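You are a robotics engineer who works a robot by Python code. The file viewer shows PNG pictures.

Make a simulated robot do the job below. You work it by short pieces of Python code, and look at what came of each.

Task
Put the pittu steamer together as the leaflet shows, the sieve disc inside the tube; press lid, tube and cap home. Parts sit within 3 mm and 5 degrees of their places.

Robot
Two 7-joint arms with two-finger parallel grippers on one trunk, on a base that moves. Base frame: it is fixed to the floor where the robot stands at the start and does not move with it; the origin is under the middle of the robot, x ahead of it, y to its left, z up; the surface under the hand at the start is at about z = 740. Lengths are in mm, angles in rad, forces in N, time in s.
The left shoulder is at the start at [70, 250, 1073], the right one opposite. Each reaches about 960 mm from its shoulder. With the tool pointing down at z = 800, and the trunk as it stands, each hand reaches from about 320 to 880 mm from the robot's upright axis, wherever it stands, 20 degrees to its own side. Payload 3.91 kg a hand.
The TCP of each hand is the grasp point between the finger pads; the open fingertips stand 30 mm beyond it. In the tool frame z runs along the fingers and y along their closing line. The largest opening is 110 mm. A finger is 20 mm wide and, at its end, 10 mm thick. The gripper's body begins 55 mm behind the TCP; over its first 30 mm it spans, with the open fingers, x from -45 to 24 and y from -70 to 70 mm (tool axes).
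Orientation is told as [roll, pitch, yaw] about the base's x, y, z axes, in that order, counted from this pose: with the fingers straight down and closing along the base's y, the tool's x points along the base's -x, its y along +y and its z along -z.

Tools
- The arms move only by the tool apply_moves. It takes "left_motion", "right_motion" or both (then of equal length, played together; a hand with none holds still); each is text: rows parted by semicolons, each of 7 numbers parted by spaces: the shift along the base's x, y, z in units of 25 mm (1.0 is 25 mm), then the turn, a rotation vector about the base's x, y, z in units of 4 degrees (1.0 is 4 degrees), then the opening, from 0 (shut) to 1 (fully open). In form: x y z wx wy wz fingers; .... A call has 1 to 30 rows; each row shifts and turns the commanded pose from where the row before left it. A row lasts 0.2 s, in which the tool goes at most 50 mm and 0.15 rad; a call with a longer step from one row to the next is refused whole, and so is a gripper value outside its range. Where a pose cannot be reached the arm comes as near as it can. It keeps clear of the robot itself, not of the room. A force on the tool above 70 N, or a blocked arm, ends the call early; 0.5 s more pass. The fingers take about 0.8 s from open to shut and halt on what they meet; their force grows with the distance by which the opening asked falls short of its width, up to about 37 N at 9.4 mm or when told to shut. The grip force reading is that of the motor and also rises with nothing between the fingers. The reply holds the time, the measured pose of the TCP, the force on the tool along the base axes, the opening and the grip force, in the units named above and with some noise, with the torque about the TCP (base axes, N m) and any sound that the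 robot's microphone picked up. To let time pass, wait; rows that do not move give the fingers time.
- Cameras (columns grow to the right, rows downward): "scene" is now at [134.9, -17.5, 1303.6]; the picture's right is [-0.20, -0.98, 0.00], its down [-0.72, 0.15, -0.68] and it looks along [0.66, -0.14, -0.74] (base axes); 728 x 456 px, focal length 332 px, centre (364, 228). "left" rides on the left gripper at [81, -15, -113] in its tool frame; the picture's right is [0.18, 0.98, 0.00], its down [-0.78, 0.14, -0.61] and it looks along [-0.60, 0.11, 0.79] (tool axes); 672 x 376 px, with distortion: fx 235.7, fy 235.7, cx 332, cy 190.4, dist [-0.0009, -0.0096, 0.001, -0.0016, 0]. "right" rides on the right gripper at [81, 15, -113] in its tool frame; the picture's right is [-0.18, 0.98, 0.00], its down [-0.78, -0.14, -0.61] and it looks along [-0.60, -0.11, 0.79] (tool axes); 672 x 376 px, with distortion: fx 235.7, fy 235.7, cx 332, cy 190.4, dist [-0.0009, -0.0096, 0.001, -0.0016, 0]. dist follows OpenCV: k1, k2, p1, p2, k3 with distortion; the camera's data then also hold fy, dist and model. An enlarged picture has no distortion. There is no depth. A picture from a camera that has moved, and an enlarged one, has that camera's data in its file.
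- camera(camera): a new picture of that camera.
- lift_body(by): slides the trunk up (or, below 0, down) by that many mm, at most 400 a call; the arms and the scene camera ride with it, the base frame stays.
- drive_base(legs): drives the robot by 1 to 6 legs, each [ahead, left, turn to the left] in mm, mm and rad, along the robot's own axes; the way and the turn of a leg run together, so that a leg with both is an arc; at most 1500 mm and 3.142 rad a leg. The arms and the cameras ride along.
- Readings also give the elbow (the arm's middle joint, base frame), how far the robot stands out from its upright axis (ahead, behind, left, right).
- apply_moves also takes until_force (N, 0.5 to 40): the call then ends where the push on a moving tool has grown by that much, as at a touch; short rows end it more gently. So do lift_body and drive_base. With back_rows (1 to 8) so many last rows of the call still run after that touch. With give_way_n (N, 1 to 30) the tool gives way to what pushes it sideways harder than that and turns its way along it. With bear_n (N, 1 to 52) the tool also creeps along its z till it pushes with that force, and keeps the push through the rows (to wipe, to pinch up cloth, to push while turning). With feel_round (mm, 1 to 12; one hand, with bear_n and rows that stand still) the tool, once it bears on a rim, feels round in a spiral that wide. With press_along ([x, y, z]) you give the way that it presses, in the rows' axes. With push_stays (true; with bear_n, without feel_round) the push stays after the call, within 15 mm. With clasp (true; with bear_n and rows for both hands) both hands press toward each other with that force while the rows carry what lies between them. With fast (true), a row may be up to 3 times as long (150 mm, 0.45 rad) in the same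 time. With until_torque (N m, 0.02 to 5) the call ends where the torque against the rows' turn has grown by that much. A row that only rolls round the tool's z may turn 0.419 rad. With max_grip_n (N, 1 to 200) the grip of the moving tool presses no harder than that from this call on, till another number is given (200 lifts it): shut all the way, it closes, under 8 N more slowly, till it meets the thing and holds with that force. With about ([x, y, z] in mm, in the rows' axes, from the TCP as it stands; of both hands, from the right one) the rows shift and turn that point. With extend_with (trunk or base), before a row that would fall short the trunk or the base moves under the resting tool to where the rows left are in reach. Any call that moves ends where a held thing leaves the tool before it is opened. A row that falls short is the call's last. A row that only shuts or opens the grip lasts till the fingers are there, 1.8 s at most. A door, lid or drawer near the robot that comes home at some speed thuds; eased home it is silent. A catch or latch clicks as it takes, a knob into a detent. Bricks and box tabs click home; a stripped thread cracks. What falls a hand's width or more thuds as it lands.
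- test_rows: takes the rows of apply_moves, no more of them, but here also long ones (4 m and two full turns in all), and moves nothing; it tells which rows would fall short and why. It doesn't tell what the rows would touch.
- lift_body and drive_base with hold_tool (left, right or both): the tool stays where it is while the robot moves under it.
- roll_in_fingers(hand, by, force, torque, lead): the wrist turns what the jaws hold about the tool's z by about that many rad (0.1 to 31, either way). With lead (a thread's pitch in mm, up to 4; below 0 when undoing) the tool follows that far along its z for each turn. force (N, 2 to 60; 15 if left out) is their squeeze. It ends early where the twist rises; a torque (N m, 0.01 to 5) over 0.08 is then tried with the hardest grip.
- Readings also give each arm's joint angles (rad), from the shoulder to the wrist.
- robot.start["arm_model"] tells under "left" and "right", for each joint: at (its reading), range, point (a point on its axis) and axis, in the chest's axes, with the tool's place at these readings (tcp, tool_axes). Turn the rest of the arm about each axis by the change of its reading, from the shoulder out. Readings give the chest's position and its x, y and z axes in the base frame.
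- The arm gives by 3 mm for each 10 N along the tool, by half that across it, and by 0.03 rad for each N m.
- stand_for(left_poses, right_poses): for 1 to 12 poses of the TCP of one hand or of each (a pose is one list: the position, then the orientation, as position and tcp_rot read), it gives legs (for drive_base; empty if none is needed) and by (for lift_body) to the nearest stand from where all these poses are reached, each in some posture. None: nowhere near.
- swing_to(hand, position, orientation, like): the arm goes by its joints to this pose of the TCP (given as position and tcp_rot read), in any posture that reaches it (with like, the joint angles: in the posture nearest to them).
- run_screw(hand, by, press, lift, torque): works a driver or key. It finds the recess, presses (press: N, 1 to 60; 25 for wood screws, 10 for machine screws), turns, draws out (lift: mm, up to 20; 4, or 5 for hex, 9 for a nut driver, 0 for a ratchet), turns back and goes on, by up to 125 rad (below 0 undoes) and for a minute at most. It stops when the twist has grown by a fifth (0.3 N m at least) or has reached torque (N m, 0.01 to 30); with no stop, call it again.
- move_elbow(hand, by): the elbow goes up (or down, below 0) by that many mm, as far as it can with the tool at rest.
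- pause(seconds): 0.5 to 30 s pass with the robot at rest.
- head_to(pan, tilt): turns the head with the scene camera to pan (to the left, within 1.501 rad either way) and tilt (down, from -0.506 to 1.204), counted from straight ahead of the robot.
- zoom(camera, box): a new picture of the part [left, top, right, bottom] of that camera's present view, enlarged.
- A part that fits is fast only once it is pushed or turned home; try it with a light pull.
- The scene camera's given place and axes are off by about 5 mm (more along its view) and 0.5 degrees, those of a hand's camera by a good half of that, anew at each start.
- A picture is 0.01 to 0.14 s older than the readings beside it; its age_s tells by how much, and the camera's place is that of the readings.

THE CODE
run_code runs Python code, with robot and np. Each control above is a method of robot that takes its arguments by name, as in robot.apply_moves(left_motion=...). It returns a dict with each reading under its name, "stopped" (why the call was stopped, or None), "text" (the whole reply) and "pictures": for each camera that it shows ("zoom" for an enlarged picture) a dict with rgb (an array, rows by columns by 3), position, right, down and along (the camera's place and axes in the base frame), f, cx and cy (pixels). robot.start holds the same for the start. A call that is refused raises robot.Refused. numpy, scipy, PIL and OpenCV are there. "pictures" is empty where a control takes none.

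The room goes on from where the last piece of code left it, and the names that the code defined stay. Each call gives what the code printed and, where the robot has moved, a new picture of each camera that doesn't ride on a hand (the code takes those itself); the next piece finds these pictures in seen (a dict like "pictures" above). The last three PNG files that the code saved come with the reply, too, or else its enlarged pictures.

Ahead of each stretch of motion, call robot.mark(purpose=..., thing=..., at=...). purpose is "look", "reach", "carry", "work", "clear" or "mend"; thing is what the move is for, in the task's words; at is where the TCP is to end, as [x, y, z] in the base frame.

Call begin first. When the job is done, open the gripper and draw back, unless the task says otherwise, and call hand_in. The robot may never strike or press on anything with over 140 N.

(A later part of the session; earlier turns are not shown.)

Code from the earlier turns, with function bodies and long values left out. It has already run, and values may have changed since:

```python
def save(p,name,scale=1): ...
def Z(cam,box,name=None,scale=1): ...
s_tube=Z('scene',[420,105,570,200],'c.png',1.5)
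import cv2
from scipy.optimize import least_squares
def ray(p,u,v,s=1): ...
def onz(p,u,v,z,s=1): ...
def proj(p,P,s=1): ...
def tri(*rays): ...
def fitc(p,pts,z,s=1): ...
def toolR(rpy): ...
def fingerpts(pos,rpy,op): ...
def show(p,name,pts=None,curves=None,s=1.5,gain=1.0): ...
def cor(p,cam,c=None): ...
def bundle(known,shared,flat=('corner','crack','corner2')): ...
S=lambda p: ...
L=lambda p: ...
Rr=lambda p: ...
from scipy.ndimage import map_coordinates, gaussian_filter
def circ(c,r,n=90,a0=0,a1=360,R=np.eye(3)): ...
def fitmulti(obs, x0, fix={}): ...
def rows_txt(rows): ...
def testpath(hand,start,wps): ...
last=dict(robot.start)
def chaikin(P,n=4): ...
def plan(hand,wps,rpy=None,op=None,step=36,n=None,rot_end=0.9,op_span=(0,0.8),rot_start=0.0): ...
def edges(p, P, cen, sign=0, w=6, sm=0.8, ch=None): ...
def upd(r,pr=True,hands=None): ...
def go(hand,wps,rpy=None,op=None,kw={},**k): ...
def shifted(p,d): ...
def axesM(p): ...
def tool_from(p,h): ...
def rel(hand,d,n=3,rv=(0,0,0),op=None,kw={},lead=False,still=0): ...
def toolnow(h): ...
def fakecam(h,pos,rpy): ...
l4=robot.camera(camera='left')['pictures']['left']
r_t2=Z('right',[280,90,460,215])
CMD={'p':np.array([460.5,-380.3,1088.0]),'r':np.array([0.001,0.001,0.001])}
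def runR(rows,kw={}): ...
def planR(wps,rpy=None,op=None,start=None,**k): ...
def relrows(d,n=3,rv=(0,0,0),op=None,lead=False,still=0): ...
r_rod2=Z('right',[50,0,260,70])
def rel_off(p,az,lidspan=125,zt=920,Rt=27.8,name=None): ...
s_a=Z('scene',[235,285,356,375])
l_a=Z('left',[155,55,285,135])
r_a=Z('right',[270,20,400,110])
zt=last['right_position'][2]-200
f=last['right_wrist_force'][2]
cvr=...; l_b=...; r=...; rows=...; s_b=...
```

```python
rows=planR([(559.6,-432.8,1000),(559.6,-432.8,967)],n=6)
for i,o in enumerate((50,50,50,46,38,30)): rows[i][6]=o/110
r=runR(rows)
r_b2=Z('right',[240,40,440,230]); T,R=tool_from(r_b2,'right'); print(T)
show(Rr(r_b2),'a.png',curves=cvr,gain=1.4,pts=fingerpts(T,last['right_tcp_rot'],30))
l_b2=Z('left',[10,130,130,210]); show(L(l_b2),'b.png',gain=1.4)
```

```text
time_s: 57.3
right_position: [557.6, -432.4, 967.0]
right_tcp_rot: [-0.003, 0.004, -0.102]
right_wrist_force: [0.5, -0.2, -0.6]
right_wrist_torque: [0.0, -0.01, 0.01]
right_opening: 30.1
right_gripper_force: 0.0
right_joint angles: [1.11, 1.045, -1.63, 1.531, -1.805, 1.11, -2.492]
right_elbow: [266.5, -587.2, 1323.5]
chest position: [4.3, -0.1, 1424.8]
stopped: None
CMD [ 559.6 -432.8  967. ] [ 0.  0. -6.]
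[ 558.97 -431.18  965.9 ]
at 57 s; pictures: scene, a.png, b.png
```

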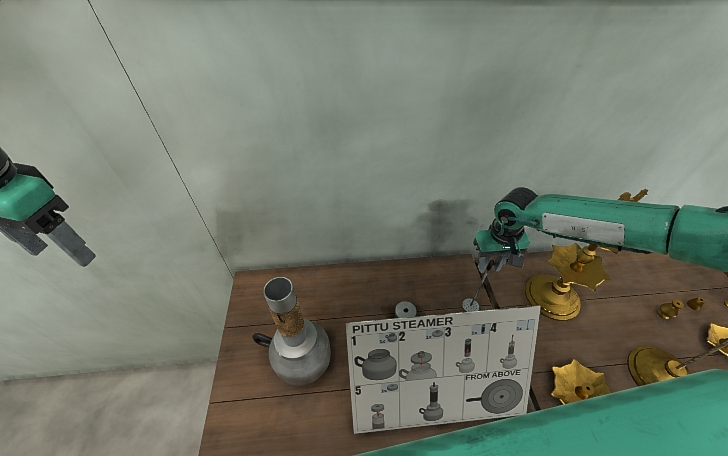

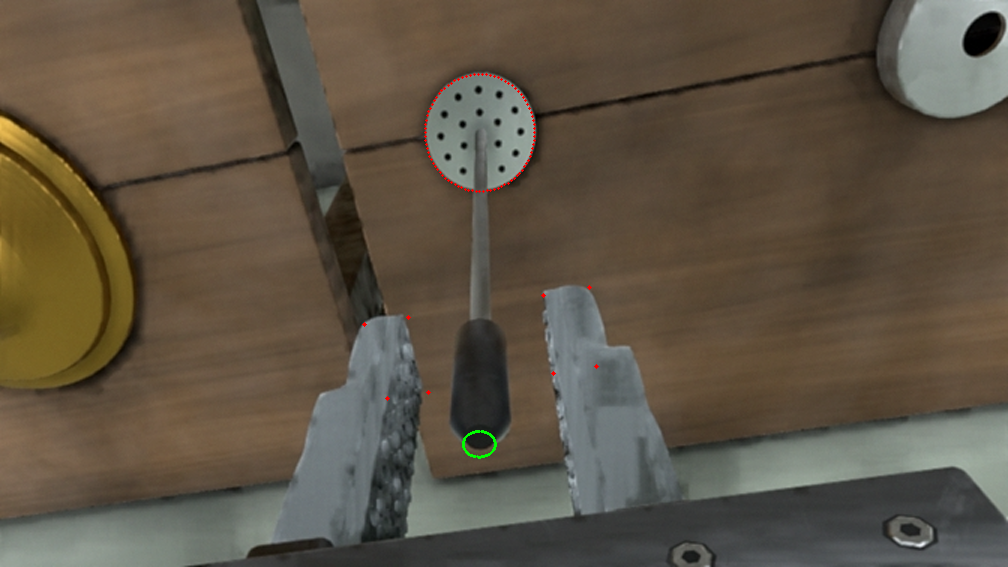

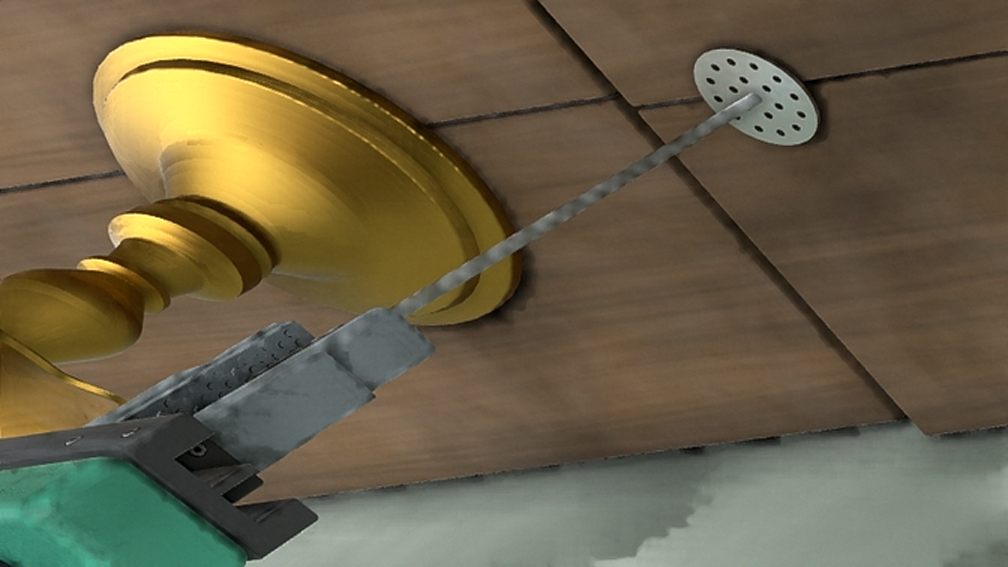

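```python
r=runR([[0,0,0,0,0,0,22/110],[0,0,0,0,0,0,16/110],[0,0,0,0,0,0,0]])
if 6<last['right_opening']<14:
    robot.mark(purpose='carry',thing='sieve disc',at=[501,79.5,1138])
    r=runR(planR([(559,-430,1130),(545,-220,1345),(505,45,1365),(501.2,79.3,1334)],step=33)+relrows((0,0,0),n=1))
    s_c=Z('scene',[220,245,341,335]); l_c=Z('left',[120,100,250,185]); r_c=Z('right',[280,25,392,95])
    TT=np.array([500.8,80,1093]); DD=CMD['p']-[0,0,226]
    cvt=[circ(TT,25.4),circ(TT,27.8),circ(DD,24.6)]
    show(S(s_c),'a.png',curves=cvt,gain=1.3); show(L(l_c),'b.png',curves=cvt,gain=1.3); show(Rr(r_c),'c.png',curves=cvt,gain=1.3)
```

```text
time_s: 58.7
right_position: [558.8, -431.3, 965.6]
right_tcp_rot: [-0.004, -0.002, -0.1]
right_wrist_force: [-0.2, -0.7, 2.9]
right_mean force: [-0.01, -0.08, 0.0]
right_wrist_torque: [-0.01, 0.01, -0.02]
right_opening: 10.7
right_gripper_force: 37.0
right_joint angles: [1.108, 1.045, -1.63, 1.534, -1.812, 1.105, -2.485]
right_elbow: [263.9, -587.5, 1323.3]
chest position: [4.2, 0.0, 1424.8]
stopped: None
CMD [ 559.6 -432.8  967. ] [ 0.  0. -6.]
time_s: 64.7
right_position: [501.4, 80.0, 1332.0]
right_tcp_rot: [-0.001, 0.001, -0.104]
right_wrist_force: [-0.1, 0.0, 0.2]
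right_wrist_torque: [0.03, 0.0, 0.0]
right_opening: 10.7
right_gripper_force: 36.8
right_joint angles: [1.693, 0.143, -1.452, 1.67, -1.44, 1.693, -1.497]
right_elbow: [466.6, -287.2, 1472.5]
chest position: [5.8, 0.9, 1424.7]
stopped: None
CMD [ 501.2   79.3 1334. ] [ 0.  0. -6.]
at 65 s; pictures: scene, a.png, b.png, c.png
```

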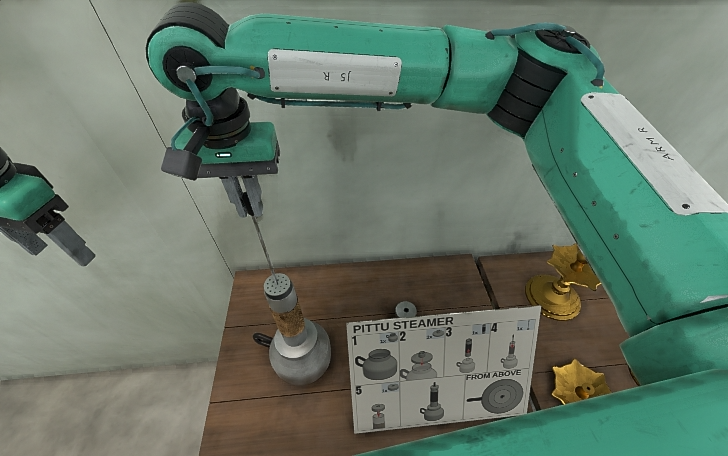

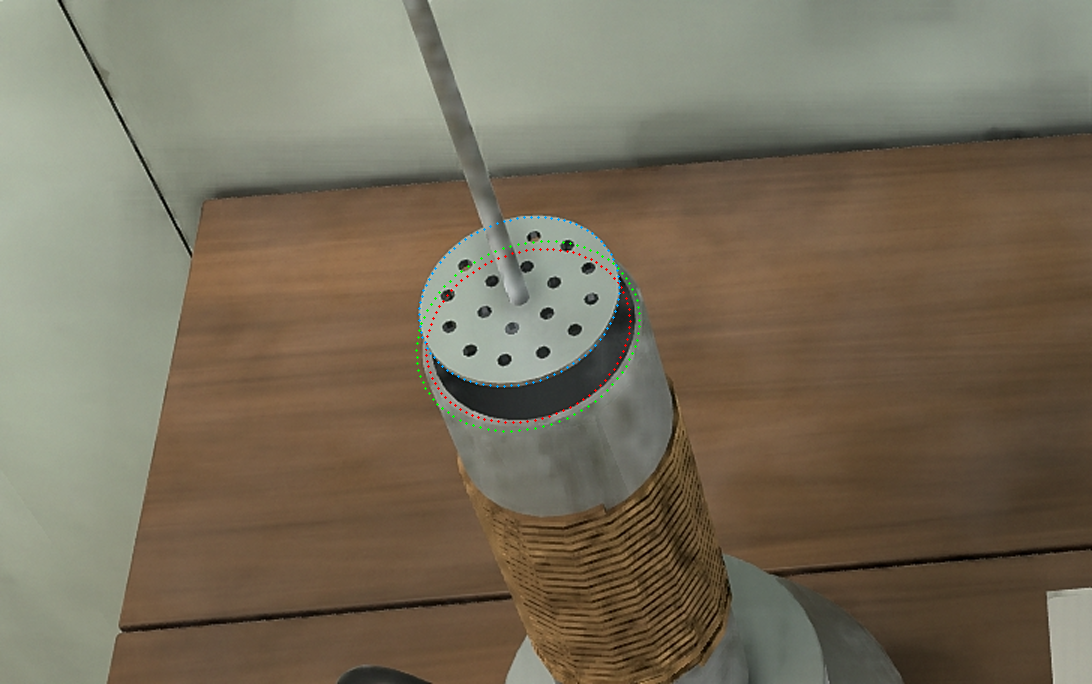

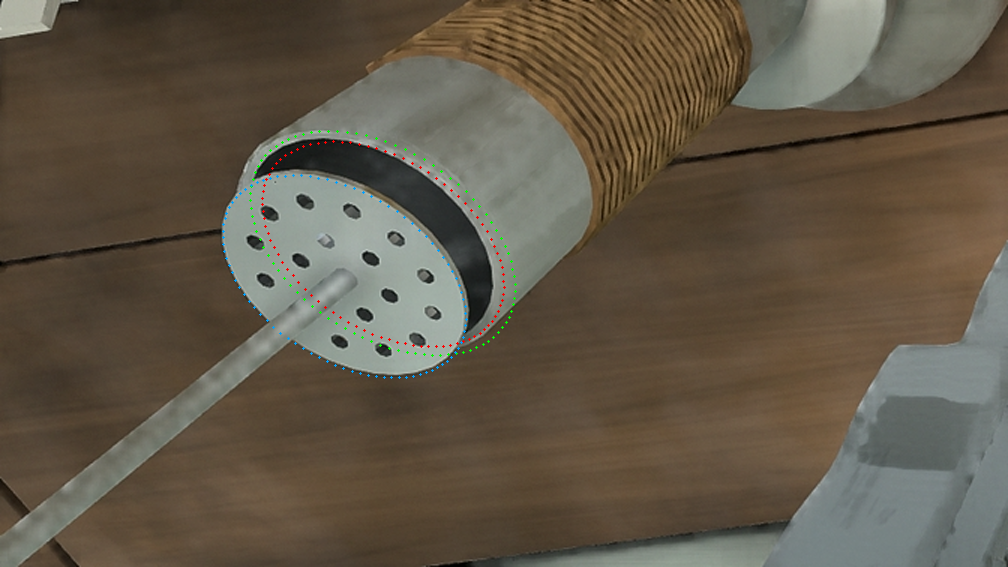

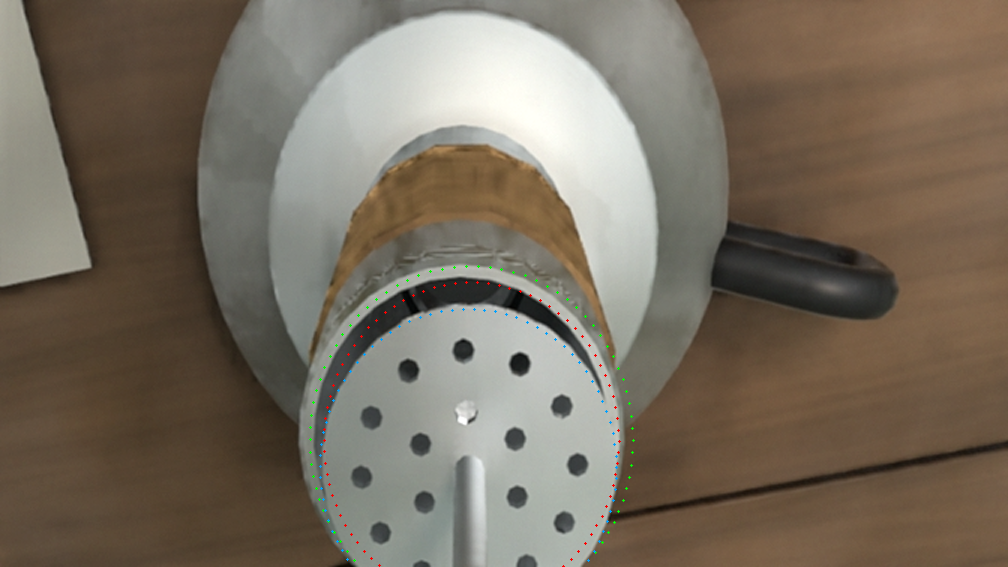

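```python
def anchor(p,az,span=60,R=25.25,c=None,sign=+1):
    c=TT if c is None else c
    x=np.r_[c,R]
    for w in (7,3):
        e=edges(p,circ(x[:3],R,60,az-span,az+span),x[:3],sign,w=w); x,er=fitmulti([(p,e,1)],x,fix={2:c[2],3:R})
    print('anchor',x,er); return shifted(p,np.r_[c[:2]-x[:2],0])
for p in (S(s_b),L(l_b)):
    e=edges(p,circ(TT,25.3),TT,+1,w=8); print(fitmulti([(p,e,1)],[*TT,25],fix={2:1093}))
def disc_off(s_c,l_c,r_c,D0):
    ps=[anchor(S(s_c),195),anchor(L(l_c),107),anchor(Rr(r_c),175,span=50)]
    x=np.r_[D0,24.6]
    for w in (5,2.5):
        obs=[(p,edges(p,circ(x[:3],x[3]),x[:3],-1,w=w,ch=[0,0,1]),1) for p in ps]
        x,er=fitmulti(obs,x)
    print('disc',x,er,'move by',TT-x[:3])
    for o in obs: print(fitmulti([o],x,fix={2:x[2]}))
    for p,n in zip(ps,'abc'): show(p,n+'.png',curves=[circ(TT,25.25),circ(x[:3],x[3])],s=1.2)
    return x
xd=disc_off(s_c,l_c,r_c,[500.8,81,1107])
```

```text
(array([ 501.27,   78.78, 1093.  ,   25.4 ]), 0.04)
(array([ 499.89,   77.7 , 1093.  ,   25.43]), 0.03)
anchor [ 501.08   78.6  1093.     25.25] 0.01
anchor [ 499.44   78.04 1093.     25.25] 0.02
anchor [ 499.46   78.59 1093.     25.25] 0.03
disc [ 502.05   81.02 1107.32   24.59] 0.12 move by [ -1.25  -1.02 -14.32]
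(array([ 502.03,   80.97, 1107.32,   24.56]), 0.07)
(array([ 502.03,   81.07, 1107.32,   24.71]), 0.14)
(array([ 501.99,   81.13, 1107.32,   24.51]), 0.06)
at 65 s; pictures: a.png, b.png, c.png
```

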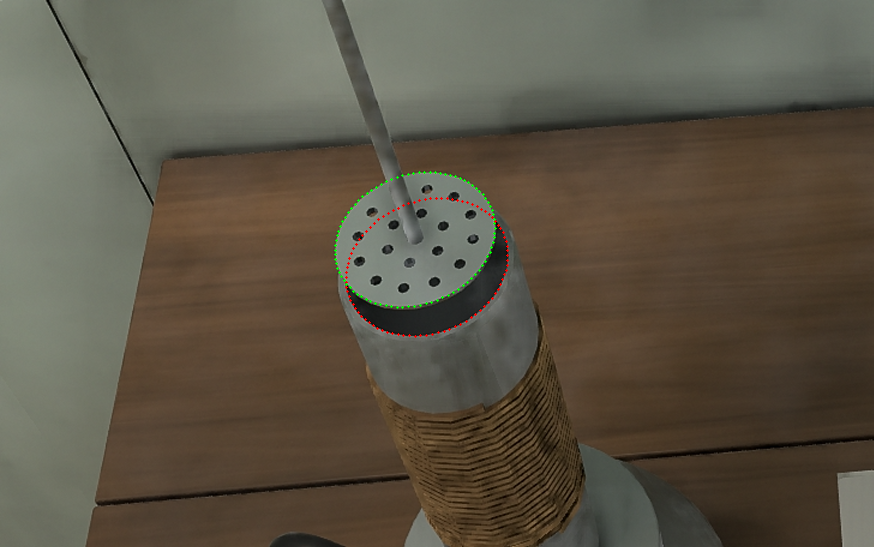

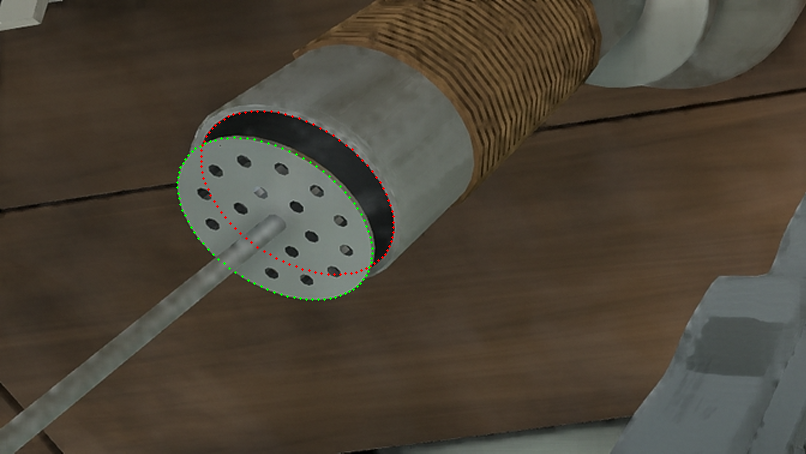

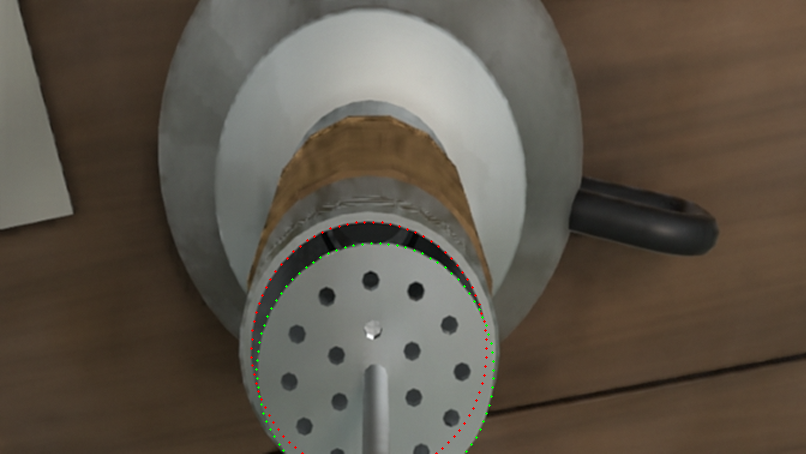

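```python
r=runR(relrows((-1.25,-1.0,-10),n=4,lead=True,still=1))
s_c=Z('scene',[220,245,341,335]); l_c=Z('left',[120,100,250,185]); r_c=Z('right',[280,35,392,105])
xd=disc_off(s_c,l_c,r_c,[500.8,80,1097.5])
```

```text
time_s: 65.9
right_position: [499.2, 78.4, 1321.5]
right_tcp_rot: [-0.001, 0.001, -0.104]
right_wrist_force: [-0.3, -0.1, -0.9]
right_wrist_torque: [0.0, 0.0, -0.03]
right_opening: 10.7
right_gripper_force: 37.2
right_joint angles: [1.679, 0.15, -1.461, 1.688, -1.454, 1.681, -1.491]
right_elbow: [465.2, -291.1, 1464.8]
chest position: [5.8, 1.0, 1424.7]
stopped: None
CMD [ 499.95   78.3  1324.  ] [ 0.  0. -6.]
anchor [ 500.68   77.06 1093.     25.25] 0.34
anchor [ 499.45   78.13 1093.     25.25] 0.01
anchor [ 501.48   79.36 1093.     25.25] 0.06
disc [ 499.22   80.05 1098.75   24.51] 0.14 move by [ 1.58 -0.05 -5.75]
(array([ 499.1 ,   80.17, 1098.75,   24.52]), 0.1)
(array([ 499.18,   80.03, 1098.75,   24.47]), 0.05)
(array([ 499.44,   79.53, 1098.75,   24.46]), 0.1)
at 66 s; pictures: scene, a.png, b.png, c.png
```

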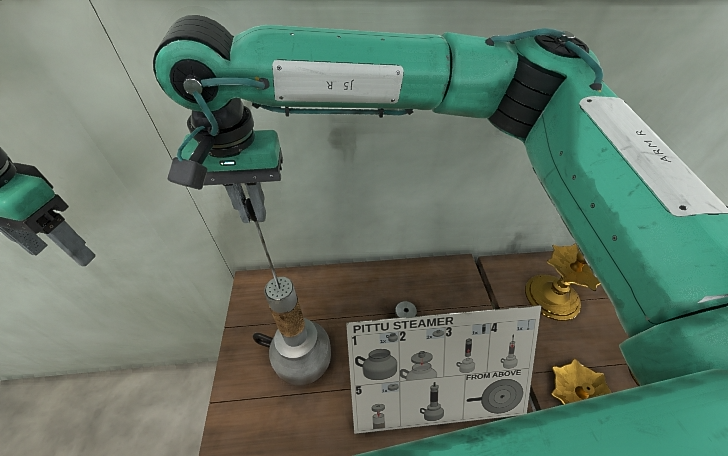

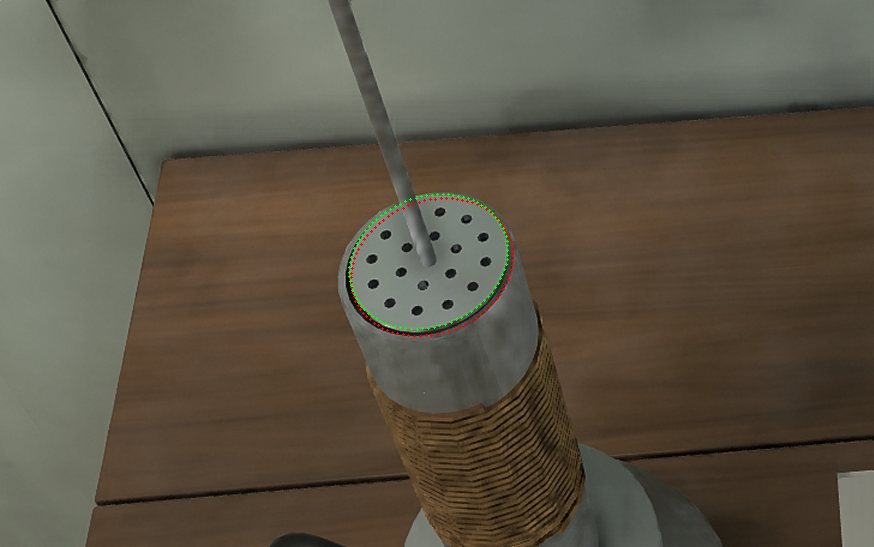

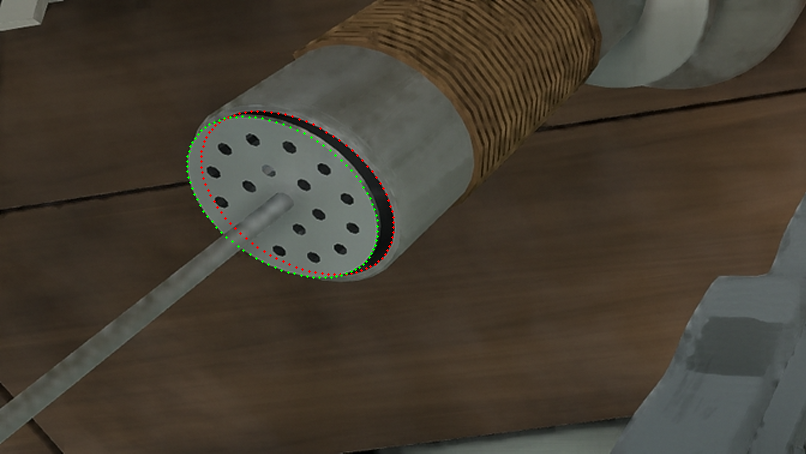

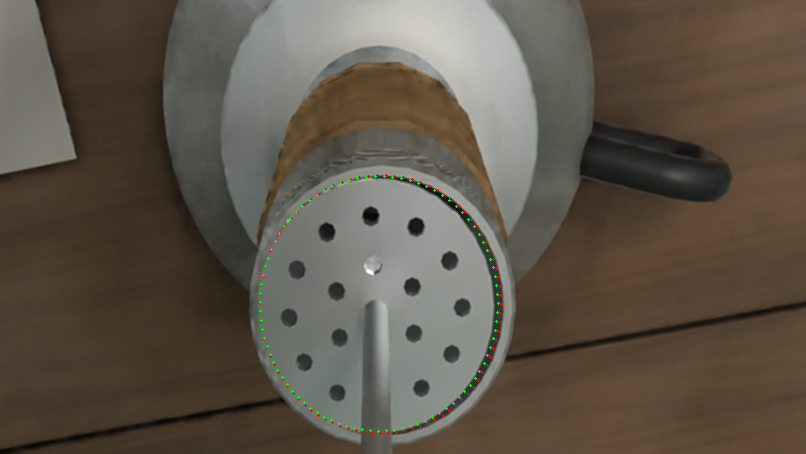

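```python
AS=np.r_[TT[:2]-[501.08,78.6],0]; AL=np.r_[TT[:2]-[499.45,78.1],0]
def disc2(D0,pic=True):
    s_c=Z('scene',[220,245,341,335]); l_c=Z('left',[120,100,250,185])
    ps=[shifted(S(s_c),AS),shifted(L(l_c),AL)]
    x=np.r_[D0,24.6]
    for w in (6,2.5):
        obs=[(p,edges(p,circ(x[:3],x[3]),x[:3],-1,w=w,ch=[0,0,1]),1) for p in ps]
        x,er=fitmulti(obs,x)
    print('disc',x,er,'move by',TT-x[:3])
    if pic:
        for p,n in zip(ps,'ab'): show(p,n+'.png',curves=[circ(TT,25.25),circ(x[:3],x[3])],s=1.2)
    return x
xd=disc2([499.8,78.5,1097],pic=False)
```

```text
disc [ 499.53   78.87 1097.35   24.61] 0.11 move by [ 1.27  1.13 -4.35]
at 66 s; pictures: 129_zoom.png, 130_zoom.png
```

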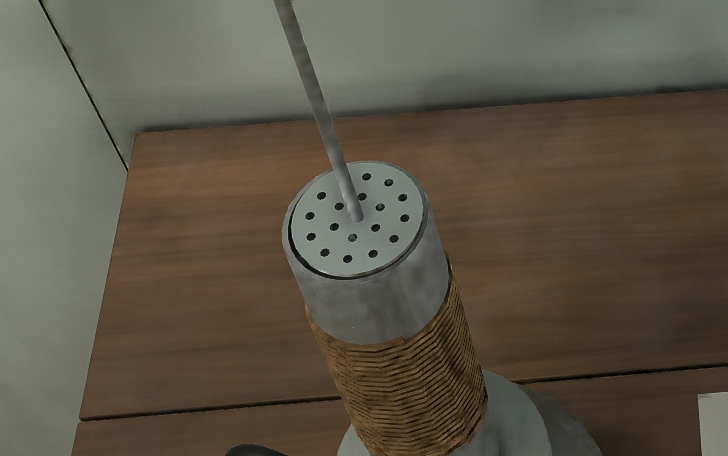

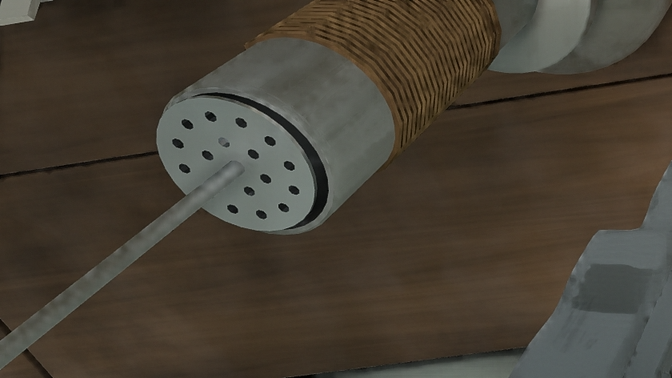

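```python
r=runR(relrows((0.8,0.7,-1),n=1,still=1))
xd=disc2([500.8,80,1096.3])
```

```text
time_s: 66.4
right_position: [498.7, 79.4, 1320.3]
right_tcp_rot: [-0.001, 0.001, -0.104]
right_wrist_force: [-0.3, 0.3, -1.3]
right_wrist_torque: [0.03, 0.0, 0.0]
right_opening: 10.7
right_gripper_force: 36.4
right_joint angles: [1.679, 0.147, -1.463, 1.684, -1.454, 1.681, -1.491]
right_elbow: [465.9, -288.0, 1468.7]
chest position: [5.8, 1.1, 1424.7]
stopped: None
CMD [ 500.75   79.   1323.  ] [ 0.  0. -6.]
disc [ 500.23   80.94 1096.57   25.24] 0.26 move by [ 0.57 -0.94 -3.57]
at 66 s; pictures: scene, a.png, b.png
```

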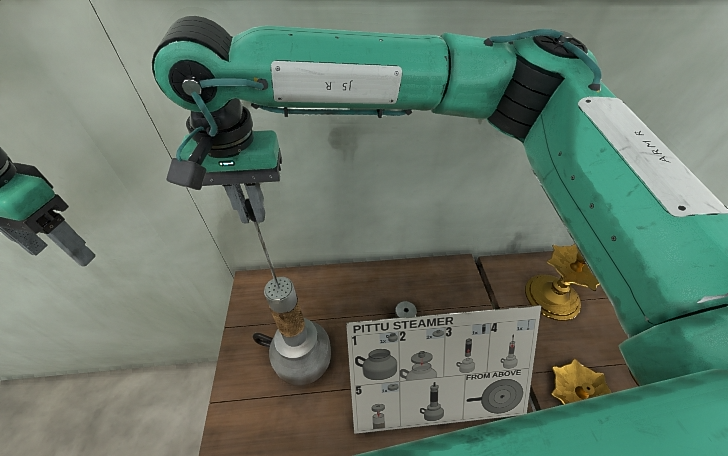

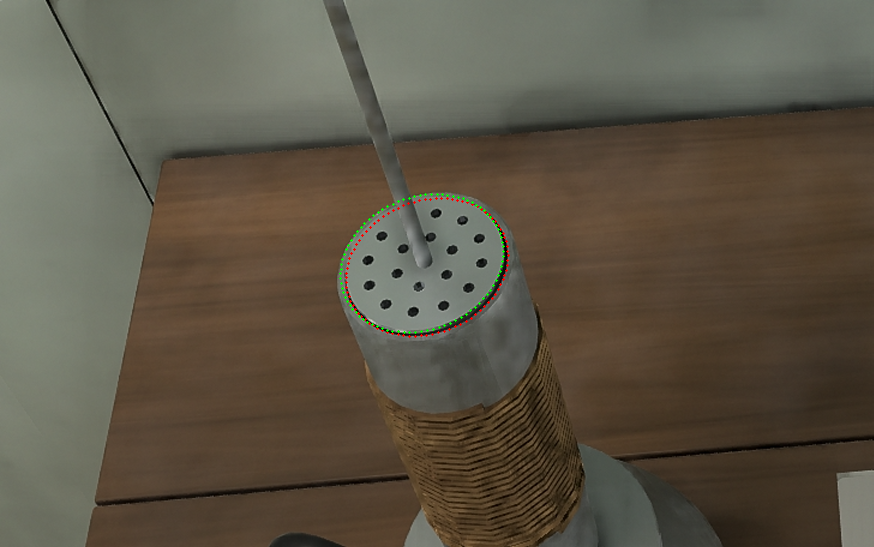

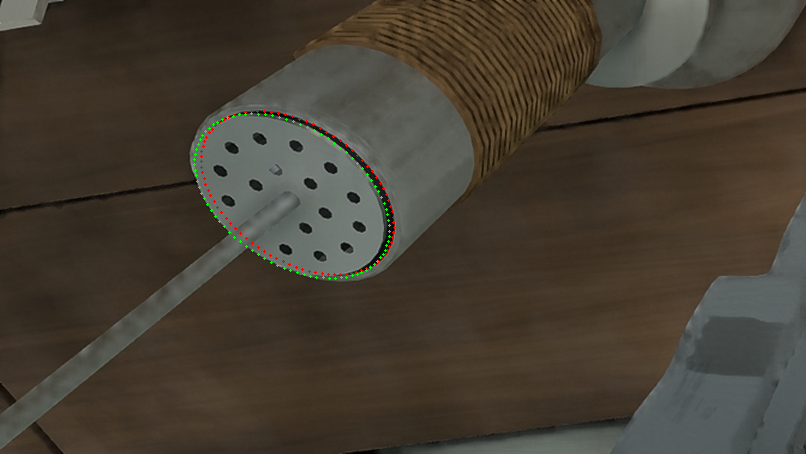

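```python
def holes(p,c):
    # rectify on the disc's plane and find the centre of the ring of holes
    g=np.arange(-24,24.01,0.2); X,Y=np.meshgrid(g,g)
    uv=proj(p,np.stack([X.ravel()+c[0],Y.ravel()+c[1],0*X.ravel()+c[2]],1))
    im=map_coordinates(p['rgb'].astype(float).mean(2),[uv[:,1],uv[:,0]],order=1).reshape(X.shape)
    m=(im<0.72*np.median(im[np.hypot(X,Y)<20])).astype('uint8')
    n,lab,stt,cen=cv2.connectedComponentsWithStats(m)
    P=np.array([cen[i]*0.2-24 for i in range(1,n) if 130<stt[i,4]<330 and abs(stt[i,2]-stt[i,3])<4])
    P=P[np.hypot(*P.T)>13.5]
    r=least_squares(lambda q:np.hypot(*(P-q[:2]).T)-q[2],[0,0,18])
    return np.r_[c[:2]+r.x[:2],c[2]],len(P),r.x[2]
def disc3(c,pic=True):
    s_c=Z('scene',[220,245,341,335]); l_c=Z('left',[120,100,250,185]); rays=[]
    ps=[shifted(S(s_c),AS),shifted(L(l_c),AL)]
    for p in ps:
        P,n,rad=holes(p,np.array(c,float)); d=P-p['position']; rays.append((p['position'],d/np.linalg.norm(d)))
    P,e=tri(*rays); print('disc',P,e,'move by',TT-P)
    for p,n in zip(ps,'ab'): show(p,n+'.png',curves=[circ(TT,25.25)],s=1.0)
    return P
xd=disc3([500.5,80.3,1096.3])
```

```text
disc [ 499.95   80.21 1096.6 ] [0.1, 0.1] move by [ 0.85 -0.21 -3.6 ]
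at 66 s; pictures: a.png, b.png
```

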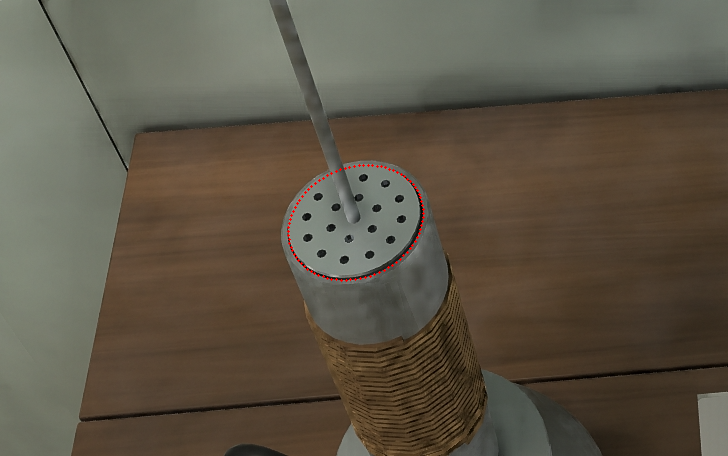

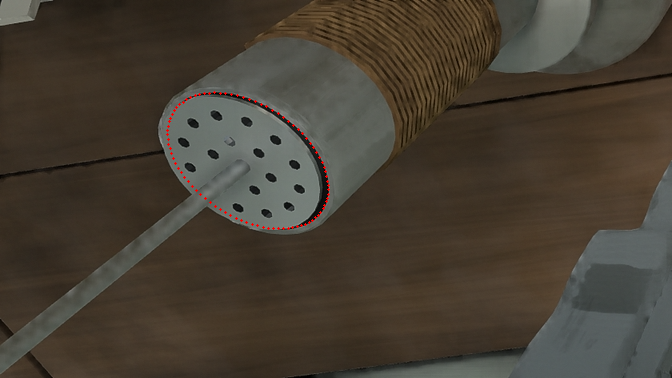

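```python
rows=[[0.65/25,0,-0.7/25,0,0,0,0]]+[[0,0,-1.1/25,0,0,0,0]]*4+[[0,0,-2/25,0,0,0,0]]*3
r=runR(rows,dict(until_force=2.0))
try: xd=disc3([500.8,80,1096.6+last['right_position'][2]-1321])
except Exception as e:
    print(e); save(Z('scene',[220,245,341,335]),'a.png'); save(Z('left',[120,100,250,185]),'b.png')
```

```text
time_s: 68.3
right_position: [500.3, 80.4, 1309.7]
right_tcp_rot: [-0.001, 0.001, -0.104]
right_wrist_force: [-0.2, -0.5, -0.2]
right_wrist_torque: [0.0, 0.06, 0.03]
right_opening: 10.7
right_gripper_force: 36.6
right_joint angles: [1.663, 0.148, -1.475, 1.686, -1.471, 1.667, -1.494]
right_elbow: [467.9, -289.7, 1461.9]
chest position: [5.8, 1.1, 1424.7]
stopped: None
CMD [ 501.4   79.  1311.9] [ 0.  0. -6.]
disc [ 501.43   80.37 1085.85] [0.0, 0.0] move by [-0.63 -0.37  7.15]
at 68 s; pictures: scene, a.png, b.png
```

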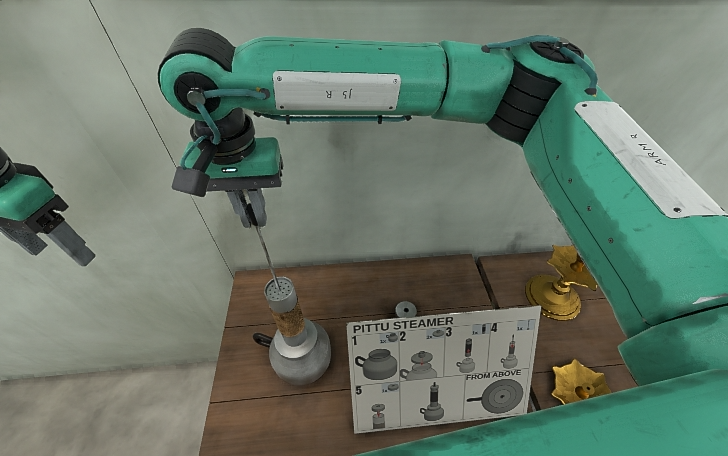

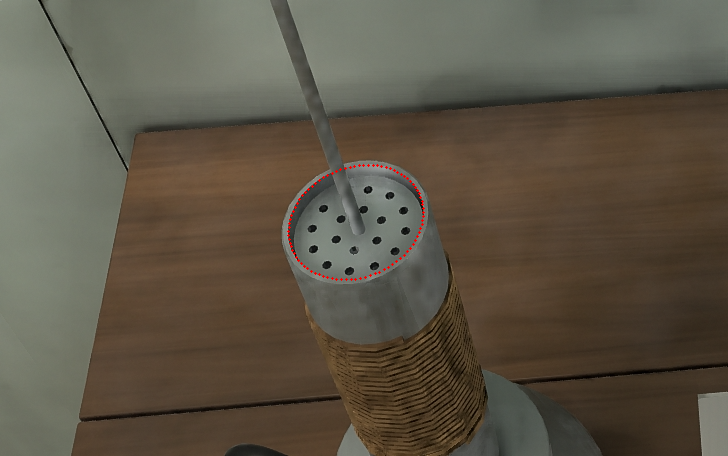

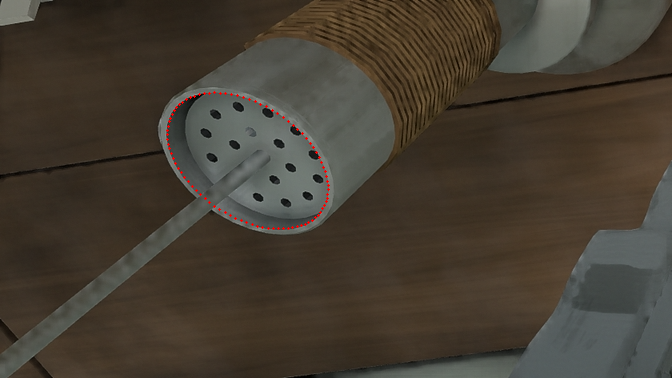

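```python
rows=[[-0.3/25,-0.1/25,-4/25,0,0,0,0]]+[[0,0,-8/25,0,0,0,0]]*19+[[0,0,-4.5/25,0,0,0,0]]*10
r=runR(rows,dict(until_force=4.0))
save(Z('scene',[190,230,400,390]),'a.png',1.3); save(Z('left',[100,60,290,200]),'b.png',1.3); save(Z('right',[240,40,440,230]),'c.png',1.3)
```

```text
time_s: 76.2
right_position: [500.2, 77.9, 1137.4]
right_tcp_rot: [-0.001, 0.001, -0.104]
right_wrist_force: [-1.2, 0.0, 0.2]
right_wrist_torque: [0.0, 0.01, -0.05]
right_opening: 10.7
right_gripper_force: 36.7
right_joint angles: [1.449, 0.148, -1.679, 1.677, -1.709, 1.457, -1.494]
right_elbow: [465.0, -289.9, 1370.3]
chest position: [6.2, 1.0, 1424.8]
stopped in row 26 (right hand): the force on the tool changed by as much as was asked; the commanded pose now lies on the row's line, as far along as the tool got
stopped: stopped in row 26 (right hand): the force on the tool changed by as much as was asked; the commanded pose now lies on the row's line, as far along as the tool got
CMD [ 501.1   78.9 1137.4] [ 0.  0. -6.]
at 76 s; pictures: scene, a.png, b.png, c.png
```

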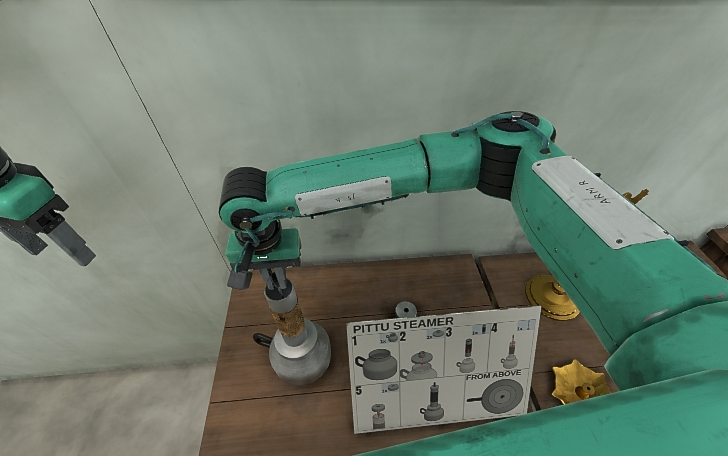

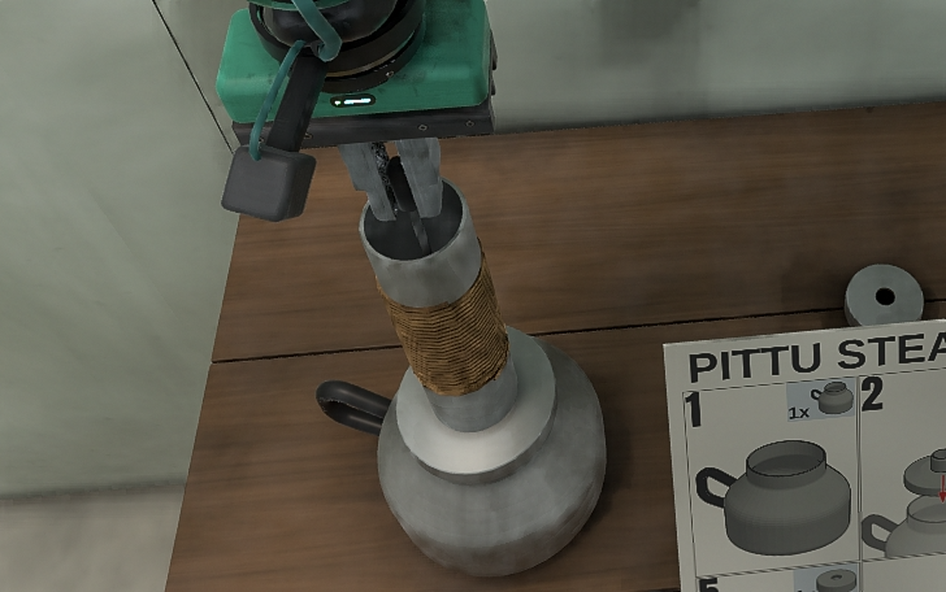

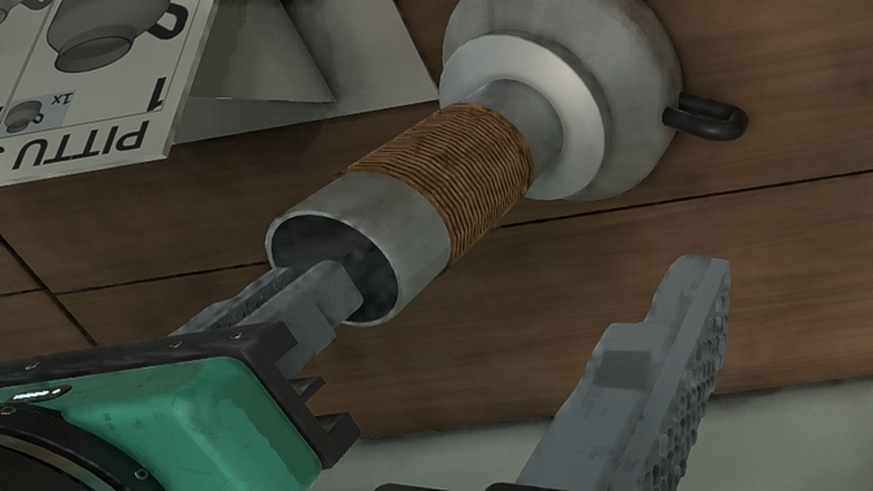

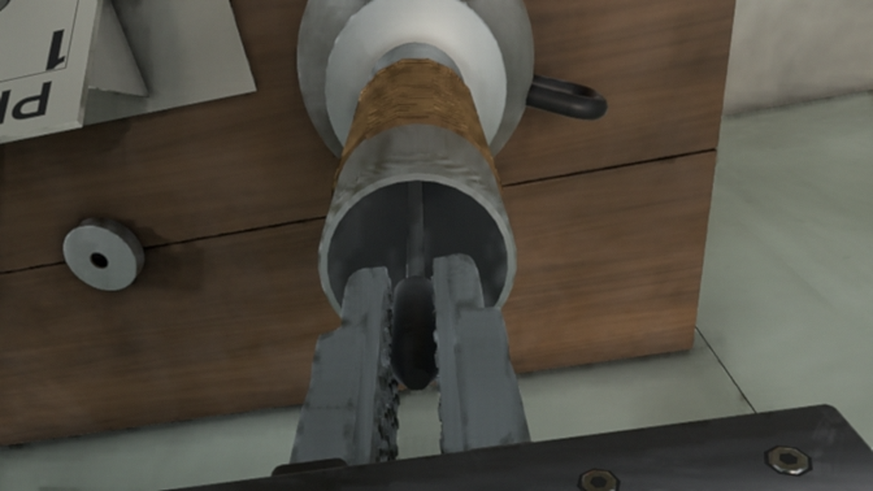

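```python
l_p=Z('left',[60,0,260,150]); r_p=Z('right',[100,0,340,160])
cvc=[circ([576.5,-231,757],31),circ([576.5,-231,739],31)]
show(L(l_p),'a.png',curves=cvc,gain=1.3); show(Rr(r_p),'b.png',curves=cvc,gain=1.3)
print(onz(L(l4),246,130,745,1.5),onz(L(l4),292,130,745,1.5))
```

```text
[ 466.31 -126.55  745.  ] [488.06 -45.54 745.  ]
at 76 s; pictures: a.png, b.png
```

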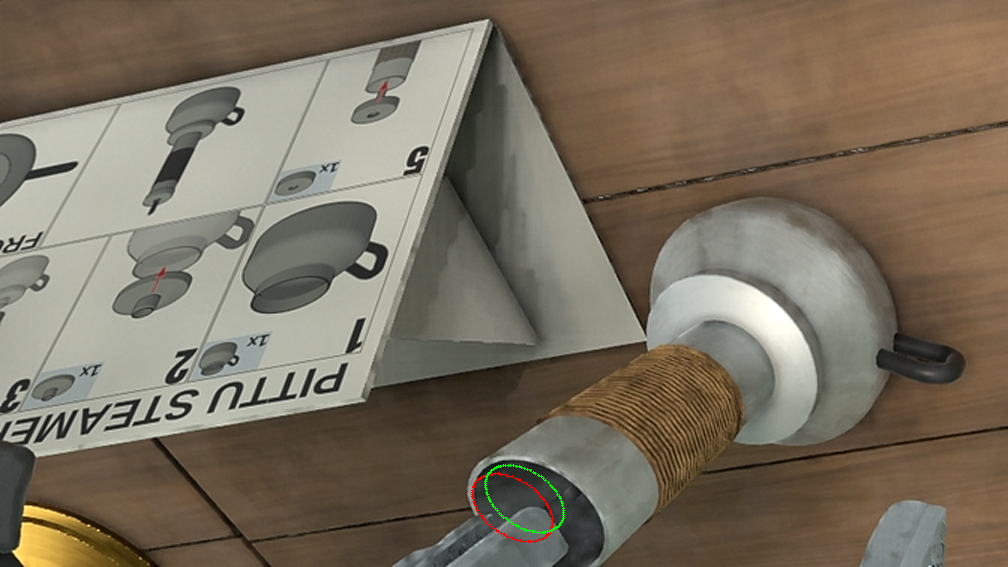

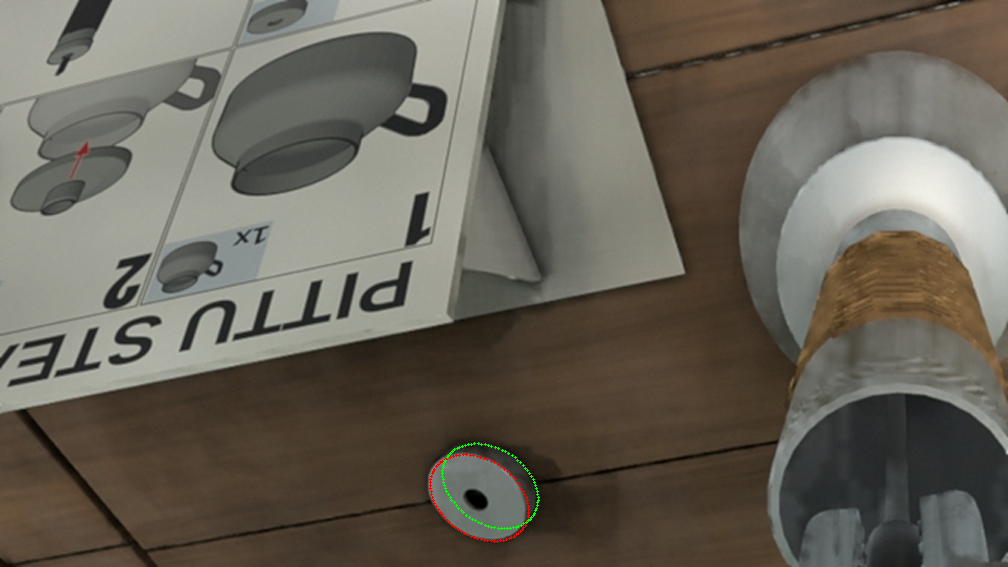

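```python
robot.mark(purpose='clear',thing='sieve disc',at=[501,79,1190])
r=runR([[0,0,0,0,0,0,44/110]])
robot.mark(purpose='reach',thing='cap',at=[576.5,-231,772])
up=[[0,0,d/25,0,0,0,44/110] for d in (8,16,22)]
rows=up+planR([(504,72,1215),(580,-110,1205),(602,-228,1070),(595,-231,900),(576.5,-231,835)],op=96,start=CMD['p']+[0,0,46],step=33,op_span=(0.15,0.7))+relrows((0,0,0),n=1,op=96)
r=runR(rows)
def leaf_clear(elbow,tcp):
    w=np.array(tcp)+[0,0,190]; A=np.linspace(np.array(elbow),w,80); B=np.linspace([450,-41,1004],[407,-457,1004],80)
    return np.linalg.norm(A[:,None]-B[None],axis=2).min()
print('forearm axis to leaflet',leaf_clear(last['right_elbow'],last['right_position']), 'at grasp',leaf_clear(np.array(last['right_elbow'])+[-5,25,-35],[576.5,-231,772]))
r_d=Z('right',[260,50,410,170]); show(Rr(r_d),'a.png',curves=cvc,gain=1.3)
s_d=Z('scene',[220,240,341,330]); l_d=Z('left',[110,100,240,190]); save(s_d,'b.png',1.3); save(robot.camera(camera='left')['pictures']['left'],'c.png',1.5)
```

```text
time_s: 76.8
right_position: [499.8, 79.1, 1137.2]
right_tcp_rot: [-0.002, 0.001, -0.104]
right_wrist_force: [0.2, -0.4, -0.5]
right_mean force: [0.06, 0.02, 0.03]
right_wrist_torque: [-0.04, -0.03, 0.03]
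right_opening: 43.6
right_gripper_force: 0.0
right_joint angles: [1.447, 0.147, -1.681, 1.676, -1.709, 1.457, -1.496]
right_elbow: [465.0, -289.9, 1370.3]
chest position: [5.9, 1.0, 1424.9]
stopped: None
CMD [ 501.1   78.9 1137.4] [ 0.  0. -6.]
time_s: 82.5
right_position: [576.1, -229.5, 834.2]
right_tcp_rot: [-0.001, 0.003, -0.106]
right_wrist_force: [0.5, 0.4, 0.4]
right_wrist_torque: [0.01, 0.01, 0.03]
right_opening: 95.4
right_gripper_force: 0.0
right_joint angles: [1.023, 0.569, -1.785, 1.278, -1.929, 0.97, -2.164]
right_elbow: [366.6, -450.6, 1237.9]
chest position: [5.5, -0.0, 1425.0]
stopped: None
CMD [ 576.5 -231.   835. ] [ 0.  0. -6.]
forearm axis to leaflet 122.58292860555737 at grasp 86.97261683515099
at 83 s; pictures: scene, a.png, b.png, c.png
```

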